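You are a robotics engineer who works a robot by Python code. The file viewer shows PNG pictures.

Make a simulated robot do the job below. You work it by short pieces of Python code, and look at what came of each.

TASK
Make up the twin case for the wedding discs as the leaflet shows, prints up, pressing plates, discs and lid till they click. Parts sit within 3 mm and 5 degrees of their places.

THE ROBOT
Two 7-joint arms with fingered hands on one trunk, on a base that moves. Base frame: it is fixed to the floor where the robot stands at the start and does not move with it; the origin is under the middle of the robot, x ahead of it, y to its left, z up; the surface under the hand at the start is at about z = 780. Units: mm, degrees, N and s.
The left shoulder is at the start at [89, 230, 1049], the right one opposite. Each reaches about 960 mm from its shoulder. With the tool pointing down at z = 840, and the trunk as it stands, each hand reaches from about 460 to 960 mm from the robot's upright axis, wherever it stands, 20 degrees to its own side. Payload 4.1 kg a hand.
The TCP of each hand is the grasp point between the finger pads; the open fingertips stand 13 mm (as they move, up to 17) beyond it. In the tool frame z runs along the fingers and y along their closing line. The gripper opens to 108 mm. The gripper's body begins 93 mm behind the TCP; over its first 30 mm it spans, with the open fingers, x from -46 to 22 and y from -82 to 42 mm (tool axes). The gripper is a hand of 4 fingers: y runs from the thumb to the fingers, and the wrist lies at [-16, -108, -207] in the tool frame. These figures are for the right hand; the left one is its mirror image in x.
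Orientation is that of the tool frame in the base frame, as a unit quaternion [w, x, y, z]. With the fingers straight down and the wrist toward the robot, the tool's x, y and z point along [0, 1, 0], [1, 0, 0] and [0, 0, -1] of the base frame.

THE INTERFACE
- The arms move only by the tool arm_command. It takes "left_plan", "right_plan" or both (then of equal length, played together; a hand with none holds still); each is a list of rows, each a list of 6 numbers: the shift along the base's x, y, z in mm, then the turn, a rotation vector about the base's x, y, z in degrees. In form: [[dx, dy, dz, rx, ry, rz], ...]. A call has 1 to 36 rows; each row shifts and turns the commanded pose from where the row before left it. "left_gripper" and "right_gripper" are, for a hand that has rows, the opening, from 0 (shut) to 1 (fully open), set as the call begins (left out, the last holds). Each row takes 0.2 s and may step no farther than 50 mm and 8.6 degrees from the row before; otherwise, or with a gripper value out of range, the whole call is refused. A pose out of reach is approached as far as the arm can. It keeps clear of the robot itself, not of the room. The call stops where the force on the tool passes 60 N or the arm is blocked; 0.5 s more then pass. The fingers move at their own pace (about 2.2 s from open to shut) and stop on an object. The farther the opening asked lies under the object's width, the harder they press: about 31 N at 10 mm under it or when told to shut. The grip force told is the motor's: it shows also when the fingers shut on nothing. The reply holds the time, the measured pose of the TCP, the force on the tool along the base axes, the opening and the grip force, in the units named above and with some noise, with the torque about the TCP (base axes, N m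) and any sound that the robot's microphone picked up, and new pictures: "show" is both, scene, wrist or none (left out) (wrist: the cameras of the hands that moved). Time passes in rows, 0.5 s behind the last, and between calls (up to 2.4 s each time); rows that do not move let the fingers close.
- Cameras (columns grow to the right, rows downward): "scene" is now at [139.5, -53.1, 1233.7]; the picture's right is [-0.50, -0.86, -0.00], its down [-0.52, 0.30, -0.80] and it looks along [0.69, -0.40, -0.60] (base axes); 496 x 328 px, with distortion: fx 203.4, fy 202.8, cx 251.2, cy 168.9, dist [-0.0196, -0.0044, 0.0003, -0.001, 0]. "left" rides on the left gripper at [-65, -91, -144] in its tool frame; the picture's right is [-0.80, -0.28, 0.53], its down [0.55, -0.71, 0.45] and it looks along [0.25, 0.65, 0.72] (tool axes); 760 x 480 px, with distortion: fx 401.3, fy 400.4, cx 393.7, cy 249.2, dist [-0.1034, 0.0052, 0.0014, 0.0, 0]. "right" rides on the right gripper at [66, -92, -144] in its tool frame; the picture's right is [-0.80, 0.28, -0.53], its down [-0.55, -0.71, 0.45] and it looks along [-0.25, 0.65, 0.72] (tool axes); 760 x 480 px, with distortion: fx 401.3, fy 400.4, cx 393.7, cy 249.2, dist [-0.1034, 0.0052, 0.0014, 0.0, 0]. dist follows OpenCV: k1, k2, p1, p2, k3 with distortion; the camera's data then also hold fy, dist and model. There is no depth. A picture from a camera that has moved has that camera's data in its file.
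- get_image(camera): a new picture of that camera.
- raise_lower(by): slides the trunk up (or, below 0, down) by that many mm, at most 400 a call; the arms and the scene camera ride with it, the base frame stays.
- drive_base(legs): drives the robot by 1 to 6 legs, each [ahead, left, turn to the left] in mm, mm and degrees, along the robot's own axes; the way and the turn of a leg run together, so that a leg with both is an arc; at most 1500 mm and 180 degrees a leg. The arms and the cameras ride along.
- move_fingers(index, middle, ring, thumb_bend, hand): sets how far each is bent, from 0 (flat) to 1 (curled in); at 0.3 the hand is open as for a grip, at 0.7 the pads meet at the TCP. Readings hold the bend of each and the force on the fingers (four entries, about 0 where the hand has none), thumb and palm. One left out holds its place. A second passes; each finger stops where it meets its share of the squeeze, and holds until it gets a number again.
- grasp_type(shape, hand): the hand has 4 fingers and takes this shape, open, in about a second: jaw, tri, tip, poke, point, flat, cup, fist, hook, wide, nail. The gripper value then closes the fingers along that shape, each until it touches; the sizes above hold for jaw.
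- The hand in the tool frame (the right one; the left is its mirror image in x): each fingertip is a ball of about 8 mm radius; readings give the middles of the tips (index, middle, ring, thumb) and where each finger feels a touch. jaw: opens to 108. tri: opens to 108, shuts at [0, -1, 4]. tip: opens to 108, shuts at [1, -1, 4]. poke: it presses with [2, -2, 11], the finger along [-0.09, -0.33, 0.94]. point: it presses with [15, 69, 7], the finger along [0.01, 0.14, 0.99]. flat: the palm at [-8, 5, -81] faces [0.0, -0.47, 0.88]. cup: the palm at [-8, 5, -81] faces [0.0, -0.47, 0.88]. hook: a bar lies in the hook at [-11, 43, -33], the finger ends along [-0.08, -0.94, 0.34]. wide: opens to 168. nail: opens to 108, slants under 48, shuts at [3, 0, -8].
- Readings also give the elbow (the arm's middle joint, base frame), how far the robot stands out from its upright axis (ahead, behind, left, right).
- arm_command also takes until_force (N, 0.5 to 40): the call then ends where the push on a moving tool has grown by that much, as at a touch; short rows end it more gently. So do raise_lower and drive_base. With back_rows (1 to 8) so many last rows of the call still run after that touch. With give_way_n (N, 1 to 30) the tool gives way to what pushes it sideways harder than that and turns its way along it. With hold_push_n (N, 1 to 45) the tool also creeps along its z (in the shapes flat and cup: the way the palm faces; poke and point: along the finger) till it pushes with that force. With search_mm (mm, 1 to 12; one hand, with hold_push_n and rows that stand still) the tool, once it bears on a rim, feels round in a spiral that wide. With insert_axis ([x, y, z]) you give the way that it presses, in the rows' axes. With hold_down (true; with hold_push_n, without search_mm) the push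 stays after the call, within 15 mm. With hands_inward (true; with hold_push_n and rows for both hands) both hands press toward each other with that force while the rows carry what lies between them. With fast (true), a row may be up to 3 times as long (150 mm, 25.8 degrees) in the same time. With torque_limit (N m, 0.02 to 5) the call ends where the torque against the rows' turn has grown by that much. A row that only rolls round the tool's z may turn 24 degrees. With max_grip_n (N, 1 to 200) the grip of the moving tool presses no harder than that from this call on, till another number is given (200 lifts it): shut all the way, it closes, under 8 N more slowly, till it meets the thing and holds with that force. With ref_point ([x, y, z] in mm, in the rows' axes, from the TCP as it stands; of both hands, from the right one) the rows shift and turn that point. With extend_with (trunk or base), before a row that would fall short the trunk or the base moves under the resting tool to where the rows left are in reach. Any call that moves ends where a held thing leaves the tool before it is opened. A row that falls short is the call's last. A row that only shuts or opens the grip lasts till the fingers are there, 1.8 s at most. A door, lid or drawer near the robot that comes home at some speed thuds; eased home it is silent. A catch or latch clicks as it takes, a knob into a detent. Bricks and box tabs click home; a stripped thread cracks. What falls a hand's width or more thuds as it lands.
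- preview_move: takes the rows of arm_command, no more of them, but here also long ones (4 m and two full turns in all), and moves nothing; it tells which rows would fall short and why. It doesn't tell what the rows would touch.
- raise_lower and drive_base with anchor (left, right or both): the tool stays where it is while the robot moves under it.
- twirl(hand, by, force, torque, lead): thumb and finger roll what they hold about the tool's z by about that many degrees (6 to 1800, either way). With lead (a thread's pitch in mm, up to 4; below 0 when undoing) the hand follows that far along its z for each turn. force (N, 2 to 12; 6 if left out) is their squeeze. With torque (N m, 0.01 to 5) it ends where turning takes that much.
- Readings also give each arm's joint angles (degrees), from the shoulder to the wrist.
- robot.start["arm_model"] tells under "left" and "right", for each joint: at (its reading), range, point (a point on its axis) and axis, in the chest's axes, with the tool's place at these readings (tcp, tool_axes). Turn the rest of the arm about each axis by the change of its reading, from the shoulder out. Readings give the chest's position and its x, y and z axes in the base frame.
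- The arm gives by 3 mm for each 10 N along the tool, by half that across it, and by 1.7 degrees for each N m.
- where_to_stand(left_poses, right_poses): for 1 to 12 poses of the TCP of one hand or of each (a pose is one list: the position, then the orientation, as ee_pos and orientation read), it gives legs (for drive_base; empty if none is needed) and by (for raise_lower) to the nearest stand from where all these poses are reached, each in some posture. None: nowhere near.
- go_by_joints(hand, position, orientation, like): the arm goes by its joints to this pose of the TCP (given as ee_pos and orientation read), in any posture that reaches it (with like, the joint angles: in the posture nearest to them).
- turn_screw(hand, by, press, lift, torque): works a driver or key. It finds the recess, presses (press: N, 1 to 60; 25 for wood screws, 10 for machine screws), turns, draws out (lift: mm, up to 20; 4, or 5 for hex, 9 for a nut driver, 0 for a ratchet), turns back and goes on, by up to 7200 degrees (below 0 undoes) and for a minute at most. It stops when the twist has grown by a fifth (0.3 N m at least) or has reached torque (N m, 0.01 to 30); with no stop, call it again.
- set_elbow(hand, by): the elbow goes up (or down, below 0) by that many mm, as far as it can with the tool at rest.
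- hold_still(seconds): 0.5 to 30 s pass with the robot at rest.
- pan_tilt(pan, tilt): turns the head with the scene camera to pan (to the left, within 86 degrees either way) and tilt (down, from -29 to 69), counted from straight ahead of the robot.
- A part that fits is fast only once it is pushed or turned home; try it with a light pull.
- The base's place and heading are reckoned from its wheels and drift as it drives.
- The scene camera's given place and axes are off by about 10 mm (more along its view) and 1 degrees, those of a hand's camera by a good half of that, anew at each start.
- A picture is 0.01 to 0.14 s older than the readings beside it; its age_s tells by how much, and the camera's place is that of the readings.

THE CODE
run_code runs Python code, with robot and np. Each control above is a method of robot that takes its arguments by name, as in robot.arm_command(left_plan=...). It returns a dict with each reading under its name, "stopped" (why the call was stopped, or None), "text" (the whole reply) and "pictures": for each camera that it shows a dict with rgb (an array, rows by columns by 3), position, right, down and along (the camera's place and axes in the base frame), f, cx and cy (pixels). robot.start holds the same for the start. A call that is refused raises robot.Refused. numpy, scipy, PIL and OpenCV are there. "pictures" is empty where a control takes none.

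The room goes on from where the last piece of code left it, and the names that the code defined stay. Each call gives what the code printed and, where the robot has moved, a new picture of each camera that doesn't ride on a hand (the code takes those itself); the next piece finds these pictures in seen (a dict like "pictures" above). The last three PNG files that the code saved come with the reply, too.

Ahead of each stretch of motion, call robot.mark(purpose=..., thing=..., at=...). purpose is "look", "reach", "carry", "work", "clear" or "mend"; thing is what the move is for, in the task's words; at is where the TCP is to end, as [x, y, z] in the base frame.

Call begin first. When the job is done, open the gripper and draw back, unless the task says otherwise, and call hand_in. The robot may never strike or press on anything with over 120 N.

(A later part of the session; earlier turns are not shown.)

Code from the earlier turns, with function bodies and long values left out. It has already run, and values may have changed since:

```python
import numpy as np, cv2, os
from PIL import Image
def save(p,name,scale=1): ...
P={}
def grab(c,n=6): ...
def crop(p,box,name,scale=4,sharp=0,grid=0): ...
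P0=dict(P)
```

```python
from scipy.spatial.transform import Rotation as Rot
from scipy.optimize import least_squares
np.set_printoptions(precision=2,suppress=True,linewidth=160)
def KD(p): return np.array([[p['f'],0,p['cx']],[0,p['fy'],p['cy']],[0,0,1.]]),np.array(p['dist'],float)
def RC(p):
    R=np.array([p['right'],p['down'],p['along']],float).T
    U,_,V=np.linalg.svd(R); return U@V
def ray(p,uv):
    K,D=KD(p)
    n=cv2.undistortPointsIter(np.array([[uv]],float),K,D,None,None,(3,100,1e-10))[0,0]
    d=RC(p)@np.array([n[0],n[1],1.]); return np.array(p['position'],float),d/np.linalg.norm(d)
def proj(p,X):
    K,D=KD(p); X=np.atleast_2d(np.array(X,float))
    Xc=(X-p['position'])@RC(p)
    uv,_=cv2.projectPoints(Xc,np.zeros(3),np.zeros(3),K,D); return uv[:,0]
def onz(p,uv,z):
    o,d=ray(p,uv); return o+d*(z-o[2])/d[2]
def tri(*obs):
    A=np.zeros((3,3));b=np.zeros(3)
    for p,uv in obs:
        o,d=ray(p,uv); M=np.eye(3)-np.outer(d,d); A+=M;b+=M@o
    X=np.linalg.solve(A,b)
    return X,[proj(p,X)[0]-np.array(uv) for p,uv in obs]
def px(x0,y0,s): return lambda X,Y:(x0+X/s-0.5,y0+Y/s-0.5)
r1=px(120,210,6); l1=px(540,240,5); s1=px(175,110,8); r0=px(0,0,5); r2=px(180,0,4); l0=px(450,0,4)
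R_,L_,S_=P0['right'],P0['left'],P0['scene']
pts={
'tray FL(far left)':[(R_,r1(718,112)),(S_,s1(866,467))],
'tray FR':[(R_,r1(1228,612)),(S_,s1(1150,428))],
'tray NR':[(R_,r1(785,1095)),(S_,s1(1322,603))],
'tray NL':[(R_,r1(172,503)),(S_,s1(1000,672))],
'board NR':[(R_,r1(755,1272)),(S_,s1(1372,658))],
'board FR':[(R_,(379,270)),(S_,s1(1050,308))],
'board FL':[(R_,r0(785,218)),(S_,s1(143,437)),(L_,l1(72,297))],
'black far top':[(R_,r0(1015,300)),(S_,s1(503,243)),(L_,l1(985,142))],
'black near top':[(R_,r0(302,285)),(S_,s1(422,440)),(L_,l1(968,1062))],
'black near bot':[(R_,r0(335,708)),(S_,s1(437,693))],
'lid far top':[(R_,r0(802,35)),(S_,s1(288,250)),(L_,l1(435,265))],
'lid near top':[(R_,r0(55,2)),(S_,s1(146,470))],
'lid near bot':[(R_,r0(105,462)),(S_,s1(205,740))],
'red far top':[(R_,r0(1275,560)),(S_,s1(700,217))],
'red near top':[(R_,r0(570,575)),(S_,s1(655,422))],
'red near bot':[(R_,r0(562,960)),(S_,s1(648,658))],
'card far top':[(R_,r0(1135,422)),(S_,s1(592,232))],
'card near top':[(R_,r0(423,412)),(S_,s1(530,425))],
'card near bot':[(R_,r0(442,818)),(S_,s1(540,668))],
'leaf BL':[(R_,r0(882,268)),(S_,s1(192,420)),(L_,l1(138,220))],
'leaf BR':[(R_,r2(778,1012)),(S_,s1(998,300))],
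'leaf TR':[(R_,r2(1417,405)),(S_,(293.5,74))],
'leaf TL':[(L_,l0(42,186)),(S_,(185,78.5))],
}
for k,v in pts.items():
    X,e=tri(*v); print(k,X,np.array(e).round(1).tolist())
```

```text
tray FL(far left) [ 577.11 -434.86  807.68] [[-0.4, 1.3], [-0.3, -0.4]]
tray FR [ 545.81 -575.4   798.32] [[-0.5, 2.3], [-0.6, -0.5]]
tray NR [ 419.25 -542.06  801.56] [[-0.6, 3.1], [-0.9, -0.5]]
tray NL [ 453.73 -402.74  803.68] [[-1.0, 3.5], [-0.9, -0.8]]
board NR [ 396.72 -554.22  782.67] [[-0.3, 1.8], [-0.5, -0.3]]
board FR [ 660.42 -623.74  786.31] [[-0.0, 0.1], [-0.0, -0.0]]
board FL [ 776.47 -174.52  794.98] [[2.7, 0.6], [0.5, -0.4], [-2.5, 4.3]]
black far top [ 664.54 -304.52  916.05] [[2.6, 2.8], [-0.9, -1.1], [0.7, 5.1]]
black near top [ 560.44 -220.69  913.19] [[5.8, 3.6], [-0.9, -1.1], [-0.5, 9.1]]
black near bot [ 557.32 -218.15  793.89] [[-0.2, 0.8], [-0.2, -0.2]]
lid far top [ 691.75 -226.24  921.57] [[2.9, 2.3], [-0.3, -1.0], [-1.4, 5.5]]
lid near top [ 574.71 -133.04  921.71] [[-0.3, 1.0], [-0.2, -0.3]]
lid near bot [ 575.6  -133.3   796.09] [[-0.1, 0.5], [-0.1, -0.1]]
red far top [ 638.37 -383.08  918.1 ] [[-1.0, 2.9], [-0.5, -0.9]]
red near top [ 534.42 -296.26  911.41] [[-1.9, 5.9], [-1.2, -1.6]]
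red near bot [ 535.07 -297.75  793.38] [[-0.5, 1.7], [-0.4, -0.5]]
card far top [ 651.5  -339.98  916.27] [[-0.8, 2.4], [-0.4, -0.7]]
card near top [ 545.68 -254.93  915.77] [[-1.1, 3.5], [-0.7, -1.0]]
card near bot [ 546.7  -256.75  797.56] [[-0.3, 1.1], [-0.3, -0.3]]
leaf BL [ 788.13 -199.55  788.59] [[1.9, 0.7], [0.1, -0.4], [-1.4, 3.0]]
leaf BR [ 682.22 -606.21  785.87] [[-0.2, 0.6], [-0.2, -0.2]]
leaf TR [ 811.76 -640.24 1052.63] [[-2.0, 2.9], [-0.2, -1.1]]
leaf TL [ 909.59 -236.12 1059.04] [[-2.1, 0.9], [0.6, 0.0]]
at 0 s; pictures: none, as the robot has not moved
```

```python
def adj(p,x):
    q=dict(p); R=Rot.from_rotvec(np.radians(x[3:6])).as_matrix()@RC(p)
    q['position']=np.array(p['position'])+x[:3]; q['right'],q['down'],q['along']=R.T
    return q
names=list(pts); cams=[R_,L_,S_]
def ci(p): return [i for i,c in enumerate(cams) if c is p][0]
X0=np.array([tri(*pts[k])[0] for k in names])
def res(x):
    cs=[adj(cams[i],x[6*i:6*i+6]) for i in range(3)]
    X=x[18:].reshape(-1,3); r=[]
    for j,k in enumerate(names):
        for p,uv in pts[k]:
            r+=list((proj(cs[ci(p)],X[j])[0]-uv)/0.6)
    for i,(a,b) in enumerate([(4,.5),(4,.5),(8,.8)]):
        r+=list(x[6*i:6*i+3]/a)+list(x[6*i+3:6*i+6]/b)
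    for grp in [['tray FL(far left)','tray FR','tray NR','tray NL'],['board NR','board FR','board FL','black near bot','lid near bot','red near bot','card near bot'],['black far top','black near top','red far top','red near top'],['lid far top','lid near top'],['leaf TR','leaf TL'],['leaf BL','leaf BR']]:
        z=np.array([X[names.index(k),2] for k in grp]); r+=list((z-z.mean())/0.5)
    return np.array(r)
s=least_squares(res,np.r_[np.zeros(18),X0.ravel()],loss='soft_l1')
print(s.x[:18].reshape(3,6)); XB=dict(zip(names,s.x[18:].reshape(-1,3)))
for k in names: print(k,XB[k])
cs=[adj(cams[i],s.x[6*i:6*i+6]) for i in range(3)]
def dd(a,b):
    d=XB[b]-XB[a]; print(a,b,np.linalg.norm(d).round(1),np.degrees(np.arctan2(d[1],d[0])).round(1))
dd('tray NL','tray NR');dd('tray FL(far left)','tray FR');dd('tray NL','tray FL(far left)');dd('tray NR','tray FR');dd('board NR','board FR');dd('board FL','board FR')
for n in ['black','red','card','lid']: dd(n+' near top',n+' far top'); dd(n+' near top',n+' near bot')
def rectify(p,O,ex,ey,w,h,s):
    xs,ys=np.meshgrid(np.arange(int(w*s))/s,np.arange(int(h*s))/s)
    X=np.array(O)+xs.reshape(-1,1)*np.array(ex)+ys.reshape(-1,1)*np.array(ey)
    uv=fproj(p,X).reshape(xs.shape+(2,)).astype(np.float32)
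    return cv2.remap(np.asarray(p['rgb'],np.float32),uv[...,0],uv[...,1],cv2.INTER_CUBIC)
def fproj(p,X):
    Xc=(np.atleast_2d(X)-p['position'])@RC(p); z=np.maximum(Xc[:,2],1e-3); x=Xc[:,0]/z;y=Xc[:,1]/z
    k1,k2,p1,p2,k3=p['dist']; r2=np.minimum(x*x+y*y,3); f=1+k1*r2+k2*r2*r2
    return np.c_[p['f']*(x*f+2*p1*x*y+p2*(r2+2*x*x))+p['cx'],p['fy']*(y*f+p1*(r2+2*y*y)+2*p2*x*y)+p['cy']]
def sv(a,n): Image.fromarray(np.clip(a,0,255).astype(np.uint8)).save(n)
ex=XB['leaf TR']-XB['leaf TL'];w=np.linalg.norm(ex);ex/=w; ey=XB['leaf BL']-XB['leaf TL'];h=np.linalg.norm(ey);ey/=h
sv(rectify(cs[0],XB['leaf TL'],ex,ey,w,h,3.3),'a.png'); sv(rectify(cs[1],XB['leaf TL'],ex,ey,w,h,3.3),'b.png')
```

```text
[[ 1.48 -4.36 -6.1   0.17  0.01 -0.19]
 [-4.96  3.26  3.83 -0.19  0.23  0.04]
 [13.62  1.72  2.41 -0.72  1.04 -0.19]]
tray FL(far left) [ 577.45 -438.79  806.73]
tray FR [ 541.81 -575.24  806.65]
tray NR [ 420.3  -542.99  806.75]
tray NL [ 455.7 -406.6  806.7]
board NR [ 396.31 -554.3   792.31]
board FR [ 652.03 -623.75  792.32]
board FL [ 774.74 -177.73  792.24]
black far top [ 663.61 -307.07  913.5 ]
black near top [ 558.56 -222.65  913.15]
black near bot [ 558.57 -223.57  792.31]
lid far top [ 691.33 -228.63  918.15]
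lid near top [ 577.67 -137.47  917.97]
lid near bot [ 577.98 -137.99  792.38]
red far top [ 643.37 -386.6   913.37]
red near top [ 537.55 -301.2   913.22]
red near bot [ 536.77 -302.47  792.35]
card far top [ 655.46 -343.78  912.13]
card near top [ 549.75 -258.6   912.81]
card near bot [ 550.   -260.28  792.46]
leaf BL [ 787.51 -202.    784.18]
leaf BR [ 680.52 -609.04  784.22]
leaf TR [ 823.26 -648.14 1046.57]
leaf TL [ 928.21 -239.65 1046.65]
tray NL tray NR 140.9 -104.6
tray FL(far left) tray FR 141.0 -104.6
tray NL tray FL(far left) 125.9 -14.8
tray NR tray FR 125.7 -14.9
board NR board FR 265.0 -15.2
board FL board FR 462.6 -105.4
black near top black far top 134.8 -38.8
black near top black near bot 120.8 -89.1
red near top red far top 136.0 -38.9
red near top red near bot 120.9 -121.7
card near top card far top 135.8 -38.9
card near top card near bot 120.4 -81.7
lid near top lid far top 145.7 -38.7
lid near top lid near bot 125.6 -58.9
at 0 s; pictures: a.png, b.png
```

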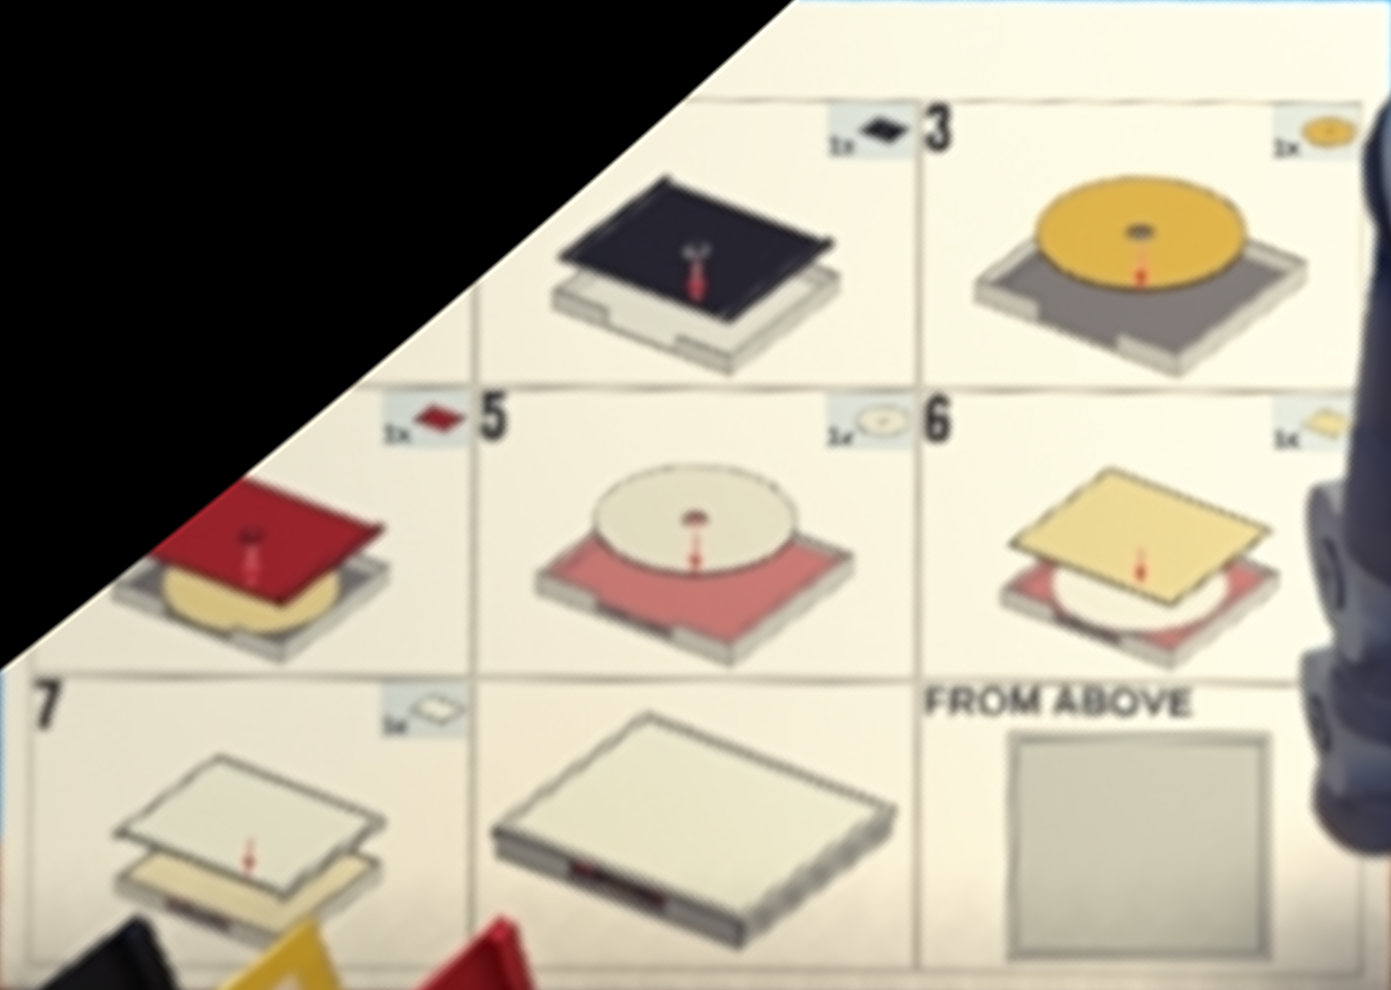

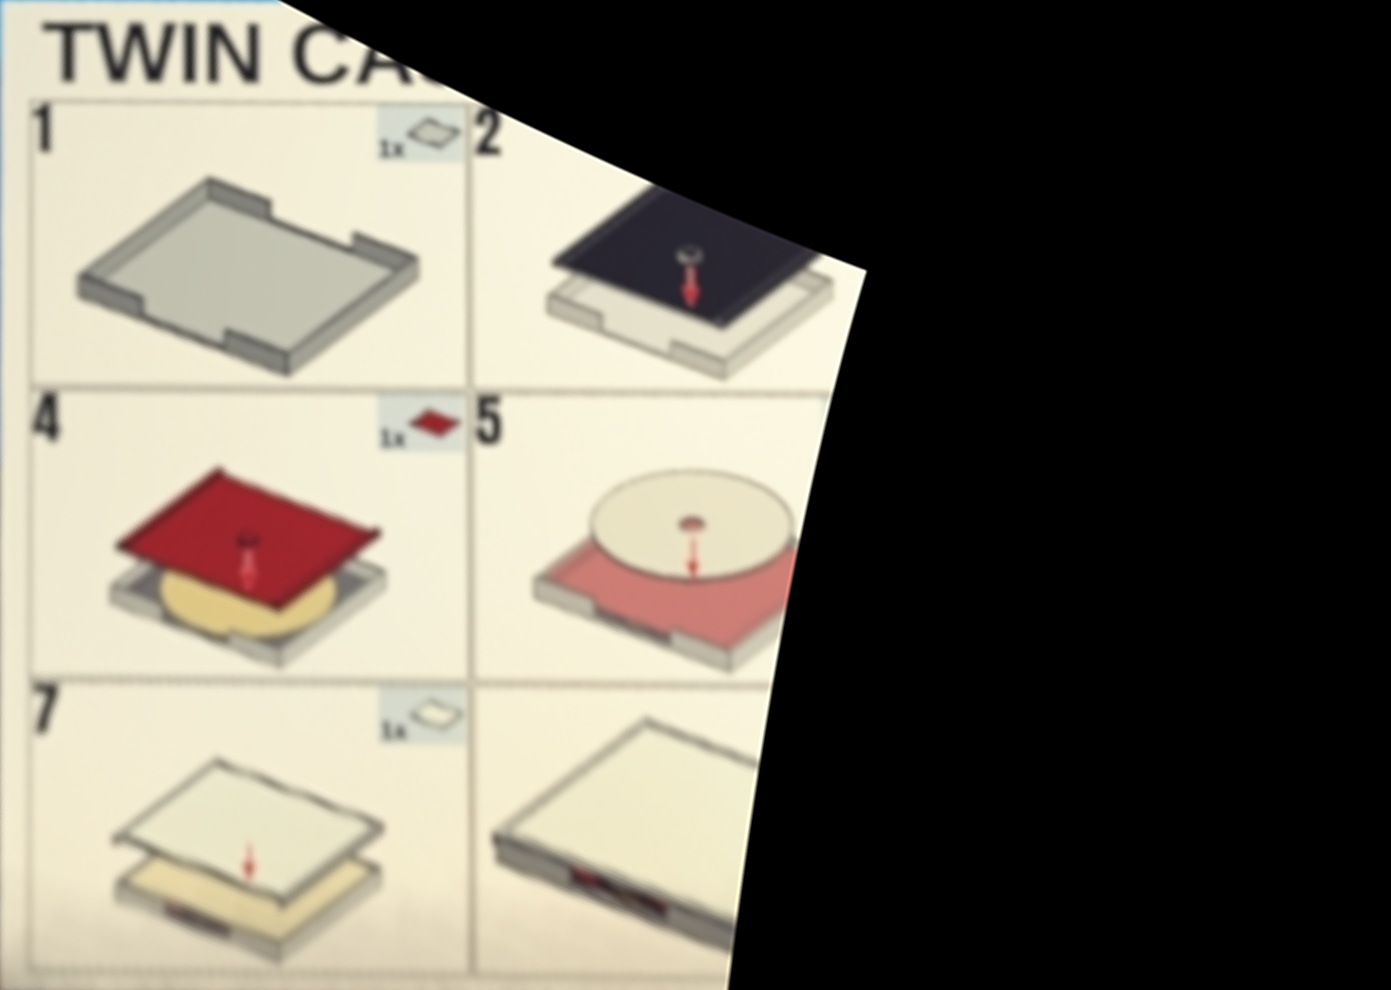

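```python
AM=robot.start['arm_model']
def q2R(q): return Rot.from_quat([q[1],q[2],q[3],q[0]]).as_matrix()
def R2q(R):
    q=Rot.from_matrix(R).as_quat(); return [q[3],q[0],q[1],q[2]]
def rv(v): return Rot.from_rotvec(np.radians(v)).as_matrix()
def rod(a,t):
    K=np.array([[0,-a[2],a[1]],[a[2],0,-a[0]],[-a[1],a[0],0]]); return np.eye(3)+np.sin(t)*K+(1-np.cos(t))*K@K
def fk(h,q):
    m=AM[h]; R=np.eye(3); t=np.zeros(3); Ps=[];As=[]
    for i in range(7):
        a=np.array(m['axis'][i]);a/=np.linalg.norm(a); p=np.array(m['point'][i])
        Ps.append(R@p+t);As.append(R@a)
        Ri=rod(a,np.radians(q[i]-m['at'][i])); t=R@(p-Ri@p)+t; R=R@Ri
    T=np.array(m['tool_axes']).T
    return R@np.array(m['tcp'])+t,R@T,np.array(Ps),np.array(As)
def ik(h,pos,R,q0,it=60,center=0.0):
    q=np.array(q0,float); rg=np.array(AM[h]['range'])
    for k in range(it):
        p,Rr,Ps,As=fk(h,q)
        e=np.r_[(pos-p)/300,Rot.from_matrix(R@Rr.T).as_rotvec()]
        J=np.vstack([np.cross(As,p-Ps).T/300,As.T])
        Jp=J.T@np.linalg.inv(J@J.T+1e-4*np.eye(6))
        dq=Jp@e
        if center and k<it-8:
            g=-((q-rg.mean(1))/(rg[:,1]-rg[:,0])*2)**5
            dq+=center*(np.eye(7)-Jp@J)@g
        n=np.abs(dq).max()
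        if n>0.3: dq*=0.3/n
        q=np.clip(q+np.degrees(dq),rg[:,0]+1,rg[:,1]-1)
        if n<1e-4 and not center: break
    p,Rr,Ps,As=fk(h,q)
    return q,np.linalg.norm(pos-p),np.degrees(np.linalg.norm(Rot.from_matrix(R@Rr.T).as_rotvec())),Ps
def Rdown(yaw):
    y=np.array([np.cos(np.radians(yaw)),np.sin(np.radians(yaw)),0]);z=np.array([0,0,-1.]);return np.array([np.cross(y,z),y,z]).T
def Rlay(yaw,tilt):
    f=np.array([np.cos(np.radians(yaw)),np.sin(np.radians(yaw)),0]);t=np.radians(tilt)
    z=f*np.cos(t)+np.array([0,0,-np.sin(t)]); y=-f*np.sin(t)+np.array([0,0,-np.cos(t)])
    return np.array([np.cross(y,z),y,z]).T
def interp(p0,R0,p1,R1,n):
    w=Rot.from_matrix(R1@R0.T).as_rotvec()
    return [(p0+(p1-p0)*s,Rot.from_rotvec(w*s).as_matrix()@R0) for s in np.linspace(0,1,n+1)[1:]]
TH=-15.
U=np.array([np.cos(np.radians(TH)),np.sin(np.radians(TH)),0]);V=np.array([-U[1],U[0],0]);Z=np.array([0,0,1.])
TC=np.mean([XB[k] for k in ['tray NL','tray NR','tray FR','tray FL(far left)']],0)
print('tray',TC,TC@U,TC@V)
for k in ['board NR','board FL','leaf BL','leaf TL']: print(k,XB[k]@U,XB[k]@V)
tops={n:(XB[n+' near top']+XB[n+' far top'])/2 for n in ['black','red','card','lid']}
for n,t in tops.items(): print(n,t,t@U,t@V)
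for nm,uv in [('table NL',s1(128,955)),('table edge',s1(800,822)),('table edge2',s1(1500,668))]:
    X=onz(cs[2],uv,784); print(nm,X@U,X@V)
def sim(h,path,base,head,dz,q0,verbose=True,center=0.15):
    Rb=rv([0,0,head]); c=np.array([base[0],base[1],1018+dz]); q=q0; out=[]
    for nm,p,R in path:
        q,ep,er,Ps=ik(h,Rb.T@(p-c),Rb.T@R,q,it=25,center=center)
        out.append((nm,q,ep,er,Rb@Ps[3]+c))
        if verbose and nm: print(nm,q.round(0),round(ep,1),round(er,1),'elbow',Ps[3].round(0))
    return out
def chain(keys,n=6):
    out=[keys[0]]
    for a,b in zip(keys[:-1],keys[1:]):
        L=interp(a[1],a[2],b[1],b[2],n); out+=[('',p,R) for p,R in L[:-1]]+[b]
    return out
for u0,v0,dz in [(0,-300,0),(0,-300,150),(-50,-300,150),(0,-350,100)]:
    base=U*u0+V*v0; print('---',u0,v0,dz)
    Rb=rv([0,0,TH]); st=Rb@np.array([662,-111,1115+dz])+base
    lay=TC-U*45+Z*30
    keys=[('start',st,Rdown(TH)),('over',tops['black']+Z*60,Rdown(51)),('pick',tops['black']-Z*8,Rdown(51)),('lift',tops['black']+Z*140,Rdown(51)),('lay',lay,Rlay(TH,20)),('overlid',tops['lid']+Z*60,Rdown(51)),('lid',tops['lid']-Z*8,Rdown(51))]
    sim('left',chain(keys),base,TH,dz,AM['left']['at'])
    st=Rb@np.array([400,-544,1088+dz])+base
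    keys=[('start',st,Rdown(TH)),('hover',TC+U*60+Z*100,Rdown(TH+80)),('pin',TC+U*50+Z*10,Rdown(TH+80))]
    sim('right',chain(keys),base,TH,dz,AM['right']['at'])
```

```text
tray [ 498.82 -490.9   806.71] 608.8756163139763 -345.07404784589113
board NR 526.2698663200636 -432.8375541041826
board FL 794.3444519428946 28.841419624067193
leaf BL 812.9621618190357 8.705618661841246
leaf TL 958.6134113368089 8.752992758352962
black [ 611.08 -264.86  913.32] 658.8126524488305 -97.67380959409371
red [ 590.46 -343.9   913.29] 659.349412815377 -179.35922351012974
card [ 602.6  -301.19  912.47] 660.0243126828201 -134.9599050999115
lid [ 634.5  -183.05  918.06] 660.2520151419037 -12.59017317316456
table NL 513.4822130624943 48.279206277074415
table edge 511.08281065661146 -185.03345669399138
table edge2 514.0552243857668 -487.4248356460004
--- 0 -300 0
start [ 122.   26.  -80.   55.  -91.   84. -124.] 0.0 0.0 elbow [408. 196. 237.]
over [ 119.   49. -108.   80.  -88.   94.  -68.] 0.0 0.0 elbow [388. 355. 234.]
pick [ 113.   48. -108.   83.  -92.   91.  -63.] 0.0 0.0 elbow [407. 358. 201.]
lift [ 126.   49. -109.   74.  -84.   98.  -76.] 0.0 0.0 elbow [367. 345. 268.]
lay [ 109.   26.  -96.  105. -109.   72.  107.] 0.0 0.0 elbow [451. 226. 151.]
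overlid [ 117.   59. -106.   83.  -93.   94.  -75.] 0.0 0.0 elbow [362. 418. 223.]
lid [ 110.   58. -106.   86.  -97.   90.  -69.] 0.0 0.0 elbow [379. 423. 191.]
start [-19.  92.  65. 118.  99. -96.  26.] 0.0 0.0 elbow [  47. -618.   43.]
hover [-65. 146.  78.  87. 143. -45. -41.] 203.5 20.5 elbow [ 288. -468.  198.]
pin [-65. 146.  70.  92. 145. -33. -46.] 225.4 23.0 elbow [ 289. -470.  194.]
--- 0 -300 150
start [ 122.   26.  -80.   55.  -91.   84. -124.] 0.0 0.0 elbow [408. 196. 237.]
over [ 106.   45. -108.   84.  -97.   87.  -57.] 0.0 0.0 elbow [429. 356. 154.]
pick [  99.   43. -107.   83. -102.   85.  -53.] 0.0 0.0 elbow [444. 353. 108.]
lift [ 113.   48. -107.   83.  -92.   91.  -62.] 0.0 0.0 elbow [408. 359. 198.]
lay [  90.   19.  -98.  100. -127.   74.  111.] 0.0 0.0 elbow [472. 216.  14.]
overlid [ 103.   56. -105.   87. -102.   86.  -63.] 0.0 0.0 elbow [399. 423. 148.]
lid [  95.   53. -104.   87. -107.   84.  -59.] 0.0 0.0 elbow [414. 421. 105.]
start [-19.  92.  65. 118.  99. -96.  26.] 0.0 0.0 elbow [  47. -618.   43.]
hover [-65. 146.  67.  92. 149. -27. -52.] 268.2 26.7 elbow [ 290. -471.  192.]
pin [-65. 146.  64.  95. 151. -17. -58.] 324.6 31.3 elbow [ 290. -472.  191.]
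--- -50 -300 150
start [ 122.   26.  -80.   55.  -91.   84. -124.] 0.0 0.0 elbow [408. 196. 237.]
over [ 103.   42. -106.   72.  -97.   86.  -65.] 0.0 0.0 elbow [441. 337. 136.]
pick [  97.   39. -105.   71. -102.   84.  -61.] 0.0 0.0 elbow [453. 334.  91.]
lift [ 110.   44. -106.   71.  -93.   90.  -70.] 0.0 0.0 elbow [425. 338. 179.]
lay [  90.   20.  -97.   92. -126.   69.  103.] 0.0 0.0 elbow [472. 224.  13.]
overlid [ 101.   51. -104.   75. -102.   85.  -70.] 0.0 0.0 elbow [417. 400. 133.]
lid [  94.   49. -103.   74. -106.   82.  -67.] 0.0 0.0 elbow [430. 398.  91.]
start [-19.  92.  65. 118.  99. -96.  26.] 0.0 0.0 elbow [  47. -618.   43.]
hover [-65. 146.  67.  82. 155. -32. -60.] 317.7 30.3 elbow [ 290. -470.  193.]
pin [-65. 146.  64.  86. 160. -23. -68.] 368.2 34.4 elbow [ 290. -471.  191.]
--- 0 -350 100
start [ 122.   26.  -80.   55.  -91.   84. -124.] 0.0 0.0 elbow [408. 196. 237.]
over [ 109.   53. -107.   86.  -97.   89.  -63.] 0.0 0.0 elbow [400. 398. 178.]
pick [ 102.   51. -106.   87. -102.   86.  -59.] 0.0 0.0 elbow [417. 397. 137.]
lift [ 116.   55. -107.   83.  -92.   93.  -70.] 0.0 0.0 elbow [379. 396. 217.]
lay [  93.   29.  -95.  109. -125.   76.  109.] 0.0 0.0 elbow [469. 274.  51.]
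overlid [ 105.   63. -104.   87. -102.   88.  -71.] 0.0 0.0 elbow [367. 458. 166.]
lid [  98.   61. -103.   88. -106.   85.  -67.] 0.0 0.0 elbow [382. 458. 129.]
start [-19.  92.  65. 118.  99. -96.  26.] 0.0 0.0 elbow [  47. -618.   43.]
hover [-65. 146.  72.  93. 140. -29. -39.] 273.9 27.1 elbow [ 289. -469.  195.]
pin [-65. 146.  66.  98. 140. -18. -42.] 316.0 31.0 elbow [ 290. -471.  192.]
at 0 s; pictures: none, as the robot has not moved
```

```python
rng=np.random.default_rng(0)
def allik(h,p,R,base,head,dz,n=40):
    Rb=rv([0,0,head]); c=np.array([base[0],base[1],1018+dz]); rg=np.array(AM[h]['range']); sols=[]
    for i in range(n):
        q,ep,er,Ps=ik(h,Rb.T@(p-c),Rb.T@R,rng.uniform(rg[:,0],rg[:,1])*0.8,it=80)
        if ep<1 and er<1: sols.append((Ps[3][2],q,Ps[3]))
    sols.sort(key=lambda s:s[0]); return sols
base=U*(-20)+V*(-260)
for s_ in allik('right',TC+U*50+Z*10,Rdown(TH+80),base,TH,100): print(s_[1].round(0),s_[2].round(0))
st=rv([0,0,TH])@np.array([400,-544,1188])+base
keys=[('start',st,Rdown(TH)),('hover',TC+U*60+Z*100,Rdown(TH+80)),('pin',TC+U*50+Z*10,Rdown(TH+80))]
o=sim('right',chain(keys,12),base,TH,100,AM['right']['at'],center=0)
for x in o: print(x[1].round(0),round(x[2],1))
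r=robot.preview_move(right_plan=[[250,470,-250,0,0,80]]); print(r['text'])
```

```text
[  45.   11.   -9.   87.   54. -101.  -42.] [ 374. -264. -241.]
[  47.    0.   22.   71. -152.  108.  107.] [ 375. -208. -240.]
[ 45.  13. -11.  87.  56. -99. -40.] [ 375. -276. -237.]
[  46.   10.    7.   68. -135.  101.  115.] [ 381. -263. -233.]
[  47.   11.    5.   67. -134.  100.  116.] [ 381. -268. -232.]
[  48.   18.   -8.   66. -121.   93.  121.] [ 387. -308. -214.]
[ 47.  23. -24.  88.  67. -89. -34.] [ 384. -332. -210.]
[ 57.  36. -44.  65. -89.  70. 126.] [ 408. -385. -133.]
[ 59.  38. -50.  65. -84.  67. 126.] [ 411. -392. -117.]
[ 61.  39. -55.  65. -80.  64. 126.] [ 413. -396. -105.]
[ 75.  45. -87.  68. -52.  47. 118.] [ 429. -405.  -21.]
[  96.  -21.  112.   68.  -52.  -96. -110.] [405. -16. -17.]
[ 86.  47. -94.  89. 120. -37. -38.] [ 435. -395.   45.]
[108. -15. 146.  89. 111.  85.  42.] [413. -26.  48.]
[108. -15. 146.  89. 111.  85.  42.] [413. -26.  48.]
[108. -15. 146.  89. 111.  85.  42.] [413. -26.  48.]
[  92.   44. -121.   75.  -12.   33.   96.] [ 441. -376.   65.]
[  98.   42. -132.   78.    5.   30.   84.] [ 445. -355.   93.]
[  98.   42. -113.   84.  149.  -30.  -57.] [ 445. -347.  105.]
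[ 106.   36. -146.   84.   34.   30.   62.] [ 448. -311.  132.]
[ 109.   30. -138.   73. -163.  -34.  -91.] [ 451. -261.  146.]
[ 109.   30. -138.   73. -163.  -34.  -91.] [ 451. -261.  146.]
[ 109.   30. -138.   73. -163.  -34.  -91.] [ 451. -261.  146.]
start [  -9.   90.   58.  118.   98. -101.   27.] 0.0 0.0 elbow [  66. -620.   25.]
hover [-65. 146.  67.  84. 155. -37. -58.] 236.4 23.8 elbow [ 290. -471.  193.]
pin [-65. 146.  61.  87. 163. -28. -69.] 280.9 28.1 elbow [ 290. -472.  190.]
[  -9.   90.   58.  118.   98. -101.   27.] 0.0
[ -8.  91.  52. 122.  99. -93.  26.] 0.0
[ -8.  94.  45. 124. 101. -84.  24.] 0.0
[ -6.  99.  36. 125. 103. -73.  21.] 0.0
[ -6. 110.  25. 126. 108. -57.  16.] 0.0
[-15. 126.  23. 123. 120. -38.   5.] 0.0
[-29. 133.  32. 120. 127. -31.  -5.] 0.0
[-41. 139.  42. 115. 133. -29. -13.] 0.0
[-52. 145.  51. 109. 137. -29. -21.] 0.0
[-65. 146.  65. 103. 132. -33. -24.] 18.7
[-65. 146.  66.  96. 140. -34. -36.] 93.3
[-65. 146.  67.  90. 148. -35. -48.] 165.8
[-65. 146.  67.  84. 155. -37. -58.] 236.4
[-65. 146.  67.  84. 155. -36. -59.] 239.2
[-65. 146.  66.  84. 156. -36. -60.] 242.3
[-65. 146.  66.  85. 157. -35. -61.] 245.5
[-65. 146.  65.  85. 157. -34. -62.] 248.8
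[-65. 146.  64.  85. 158. -33. -62.] 252.3
[-65. 146.  64.  85. 159. -32. -63.] 255.9
[-65. 146.  63.  86. 159. -32. -64.] 259.7
[-65. 146.  63.  86. 160. -31. -65.] 263.6
[-65. 146.  62.  86. 161. -30. -66.] 267.6
[-65. 146.  62.  86. 162. -29. -68.] 271.8
[-65. 146.  61.  86. 163. -29. -69.] 276.1
[-65. 146.  61.  87. 163. -28. -69.] 280.9
every row is in reach
right fingertips at the last pose, as now bent (base frame): [[650.0, -11.0, 835.0], [669.0, -14.0, 835.0], [686.0, -17.0, 839.0], [644.0, -134.0, 837.0]]
at 0 s; pictures: scene
```

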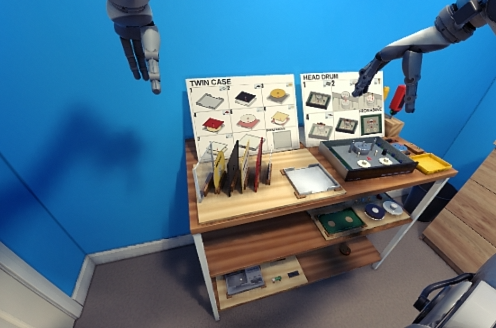

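```python
for nm,uv in [('cab corner',(423,237)),('cab2',(470,272)),('bin',(425,220)),('leg R',(375,268)),('leg L',(217,320)),('wall',(95,264))]:
    X=onz(cs[2],uv,0); print(nm,X,round(X@U),round(X@V))
crop(P0['scene'],(330,0,496,328),'a.png',4,0.5,20)
crop(P0['scene'],(340,0,440,125),'b.png',9,1,10)
```

```text
cab corner [  231.59 -1557.43     0.  ] 627 -1444
cab2 [  -64.57 -1550.98     0.  ] 339 -1515
bin [  302.26 -1737.96     0.  ] 742 -1601
leg R [  274.96 -1045.74     0.  ] 536 -939
leg L [519.43 -93.79   0.  ] 526 44
wall [1159.04  444.98    0.  ] 1004 730
at 0 s; pictures: a.png, b.png
```

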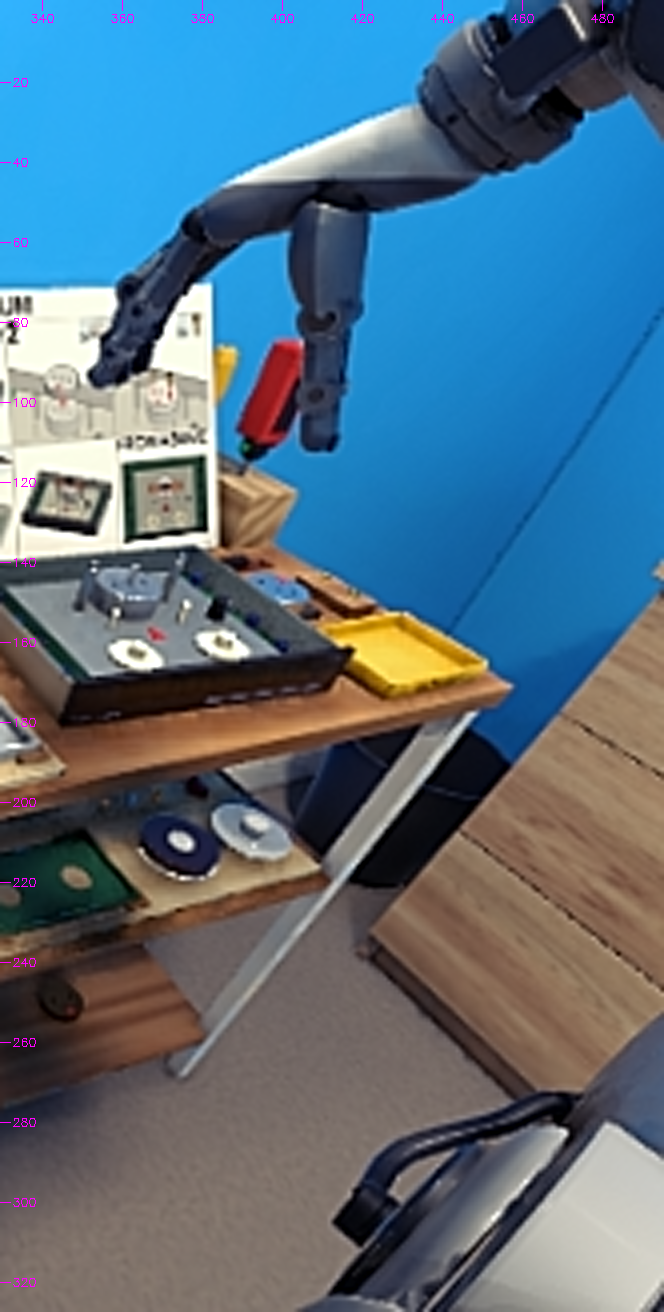

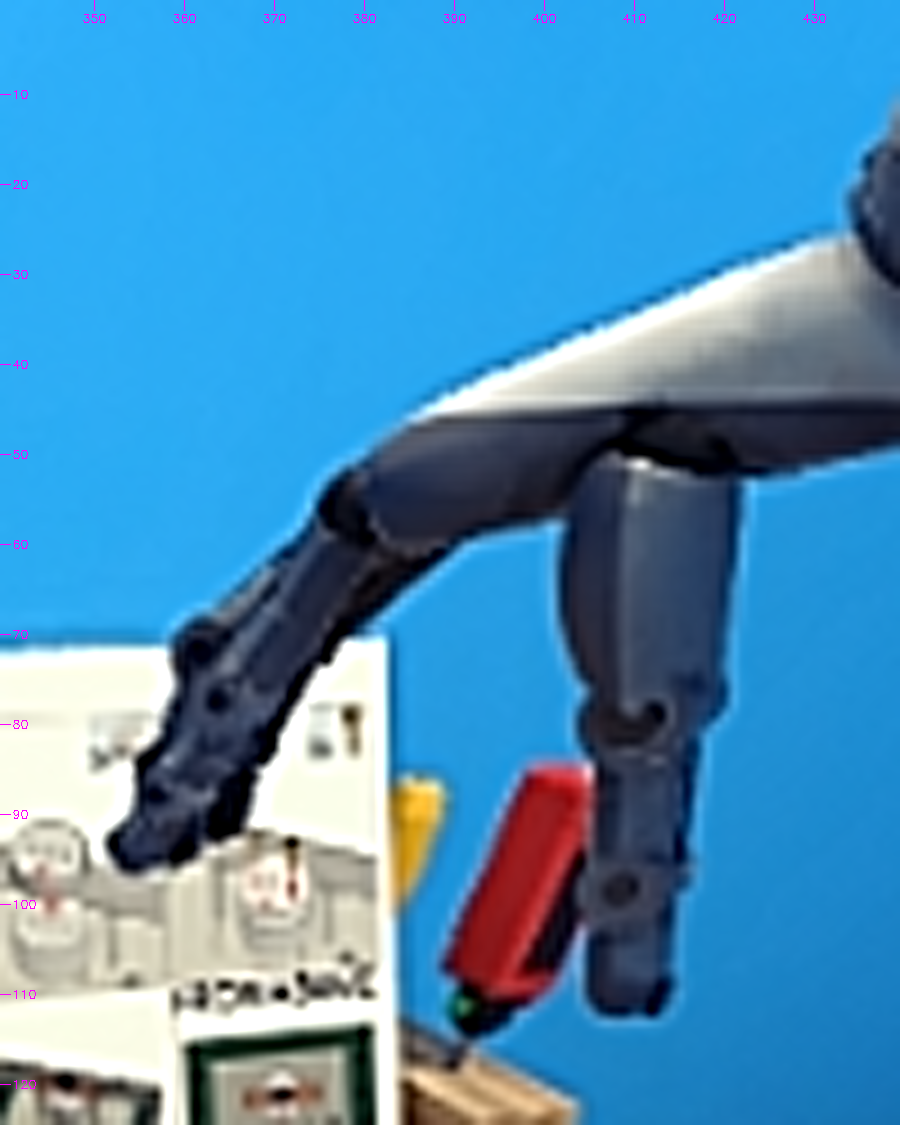

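```python
# finger geometry from the side view (no motion)
st=robot.start; Rr=q2R(st['right_orientation']); pr=np.array(st['right_ee_pos'])
f=px(340,0,9)
def onplane(p,uv,O,n):
    o,d=ray(p,uv); return o+d*((O-o)@n)/(d@n)
for nm,uv,xx in [('MCP',(345,510),12),('PIP',(218,697),16),('DIP',(153,793),16),('tip',(130,847),9),('thCMC',(680,460),-5),('thMP',(640,715),0),('thIP',(620,887),0),('thtip',(627,985),-6)]:
    X=onplane(cs[2],f(*uv),pr+Rr[:,0]*xx,Rr[:,0]); print(nm,Rr.T@(X-pr))
robot.mark(purpose='reach',thing='twin case bench',at=[525,-565,1115])
r=robot.drive_base(legs=[[-50,-297,-15]]); print(r['text'])
```

```text
MCP [ 12.    33.98 -83.95]
PIP [ 16.    48.29 -38.83]
DIP [ 16.    57.85 -12.31]
tip [ 9.   64.09  4.75]
thCMC [  -5.    -26.51 -102.31]
thMP [  0.   -42.54 -53.9 ]
thIP [  0.   -54.24 -18.84]
thtip [ -6.   -62.73   2.56]
clock: 2.3
left_ee_pos: [527.4, -558.5, 1114.2]
left_orientation: [-0.001, 0.79, 0.613, -0.001]
left_ft_force: [0.5, 0.0, -0.8]
left_wrist_torque: [-0.05, 0.01, 0.02]
left_finger_gap: 107.5
left_finger_force: 0.0
left_shape: jaw
left_bend: [0.3, 0.3, 0.3, 0.3]
left_finger forces: [0.0, 0.0, 0.0, 0.1, 0.0, 0.0]
left_fingertips: [[-8.9, 60.9, 4.2], [10.3, 61.8, 3.9], [28.5, 61.9, -0.5], [6.6, -60.1, 2.4]]
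left_joint angles: [118.5, 26.4, -71.8, 57.5, -97.7, 88.6, -123.3]
left_elbow: [371.0, -195.0, 1242.2]
right_ee_pos: [165.5, -913.3, 1089.5]
right_orientation: [0.0, 0.789, 0.615, -0.001]
right_ft_force: [0.4, -0.5, -0.6]
right_wrist_torque: [0.0, -0.01, 0.0]
right_finger_gap: 107.7
right_finger_force: 0.0
right_shape: jaw
right_bend: [0.3, 0.3, 0.3, 0.3]
right_finger forces: [0.0, 0.0, 0.1, 0.0, 0.1, 0.0]
right_fingertips: [[9.3, 60.9, 4.1], [-9.3, 61.7, 4.3], [-27.8, 62.2, 0.5], [-6.2, -60.7, 2.4]]
right_joint angles: [-8.6, 89.5, 59.9, 119.3, 98.4, -102.1, 28.0]
right_elbow: [-175.1, -913.2, 1037.3]
trunk travel left (down, up): [-525.0, 415.0]
robot x, y, heading: [-87.7, -289.5, -14.3]
stands out: [744.0, 289.0, 301.0, 693.0]
chest position: [-83.9, -291.3, 1017.8]
chest axes: [[0.9689, -0.2473, -0.0036], [0.2473, 0.9689, 0.0011], [0.0032, -0.002, 1.0]]
head pan, tilt: [-30.3, 36.9]
at 2 s; pictures: scene
```

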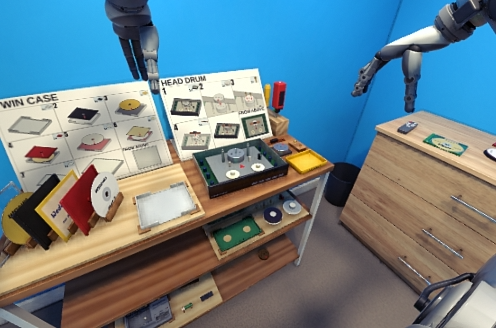

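```python
S={}
def upd(r):
    for k,v in r.items():
        if k not in('pictures','text'): S[k]=v
    return r
def pose(h): return np.array(S[h+'_ee_pos'],float),q2R(S[h+'_orientation'])
VIEWS=[]
def view(c,n=6,tag=''):
    p=grab(c,n); p['cam']=c; p['tag']=tag
    if c!='scene': p['tcp']=pose(c)
    VIEWS.append(p); return p
upd(r)
robot.mark(purpose='reach',thing='twin case parts',at=[527,-558,1214])
r=upd(robot.raise_lower(by=100))
robot.mark(purpose='look',thing='twin case parts',at=[527,-558,1214])
r=upd(robot.pan_tilt(pan=3,tilt=45)); print(r['text'])
for c in ['scene','left','right']: P[c]=view(c,8,'afterdrive')
print(robot.get_image(camera='left')['text'], robot.get_image(camera='left')['taken'])
crop(P['scene'],(0,0,496,328),'a.png',3,0.5,20); crop(P['left'],(0,0,760,480),'b.png',2,0.5,40)
```

```text
clock: 5.5
left_ee_pos: [526.9, -560.2, 1212.7]
left_orientation: [-0.001, 0.79, 0.613, 0.0]
left_ft_force: [0.5, -0.3, -0.1]
left_wrist_torque: [-0.01, 0.01, 0.01]
left_finger_gap: 107.5
left_finger_force: 0.0
left_shape: jaw
left_bend: [0.3, 0.3, 0.3, 0.3]
left_finger forces: [0.0, 0.0, 0.0, 0.0, 0.0, 0.0]
left_fingertips: [[-8.9, 60.9, 4.2], [10.3, 61.8, 3.9], [28.5, 61.9, -0.5], [6.6, -60.1, 2.4]]
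left_joint angles: [118.5, 26.2, -71.5, 57.4, -97.9, 88.9, -123.4]
left_elbow: [370.6, -196.4, 1340.0]
right_ee_pos: [165.1, -916.1, 1186.8]
right_orientation: [-0.001, 0.789, 0.615, -0.001]
right_ft_force: [0.6, 0.5, -0.3]
right_wrist_torque: [-0.03, 0.0, 0.02]
right_finger_gap: 107.7
right_finger_force: 0.1
right_shape: jaw
right_bend: [0.3, 0.3, 0.3, 0.3]
right_finger forces: [0.0, 0.0, 0.0, 0.0, 0.0, 0.0]
right_fingertips: [[9.3, 60.9, 4.1], [-9.3, 61.7, 4.3], [-27.8, 62.2, 0.5], [-6.2, -60.7, 2.4]]
right_joint angles: [-8.7, 89.6, 60.0, 119.1, 98.5, -102.2, 27.9]
right_elbow: [-178.3, -909.2, 1141.4]
trunk travel left (down, up): [-625.0, 315.0]
robot x, y, heading: [-87.6, -289.3, -14.3]
stands out: [744.0, 289.0, 299.0, 695.0]
chest position: [-85.3, -293.6, 1117.4]
chest axes: [[0.969, -0.247, -0.0032], [0.2471, 0.969, 0.0025], [0.0025, -0.0032, 1.0]]
head pan, tilt: [3.1, 44.9]
taken
at 5 s; pictures: scene, a.png, b.png
```

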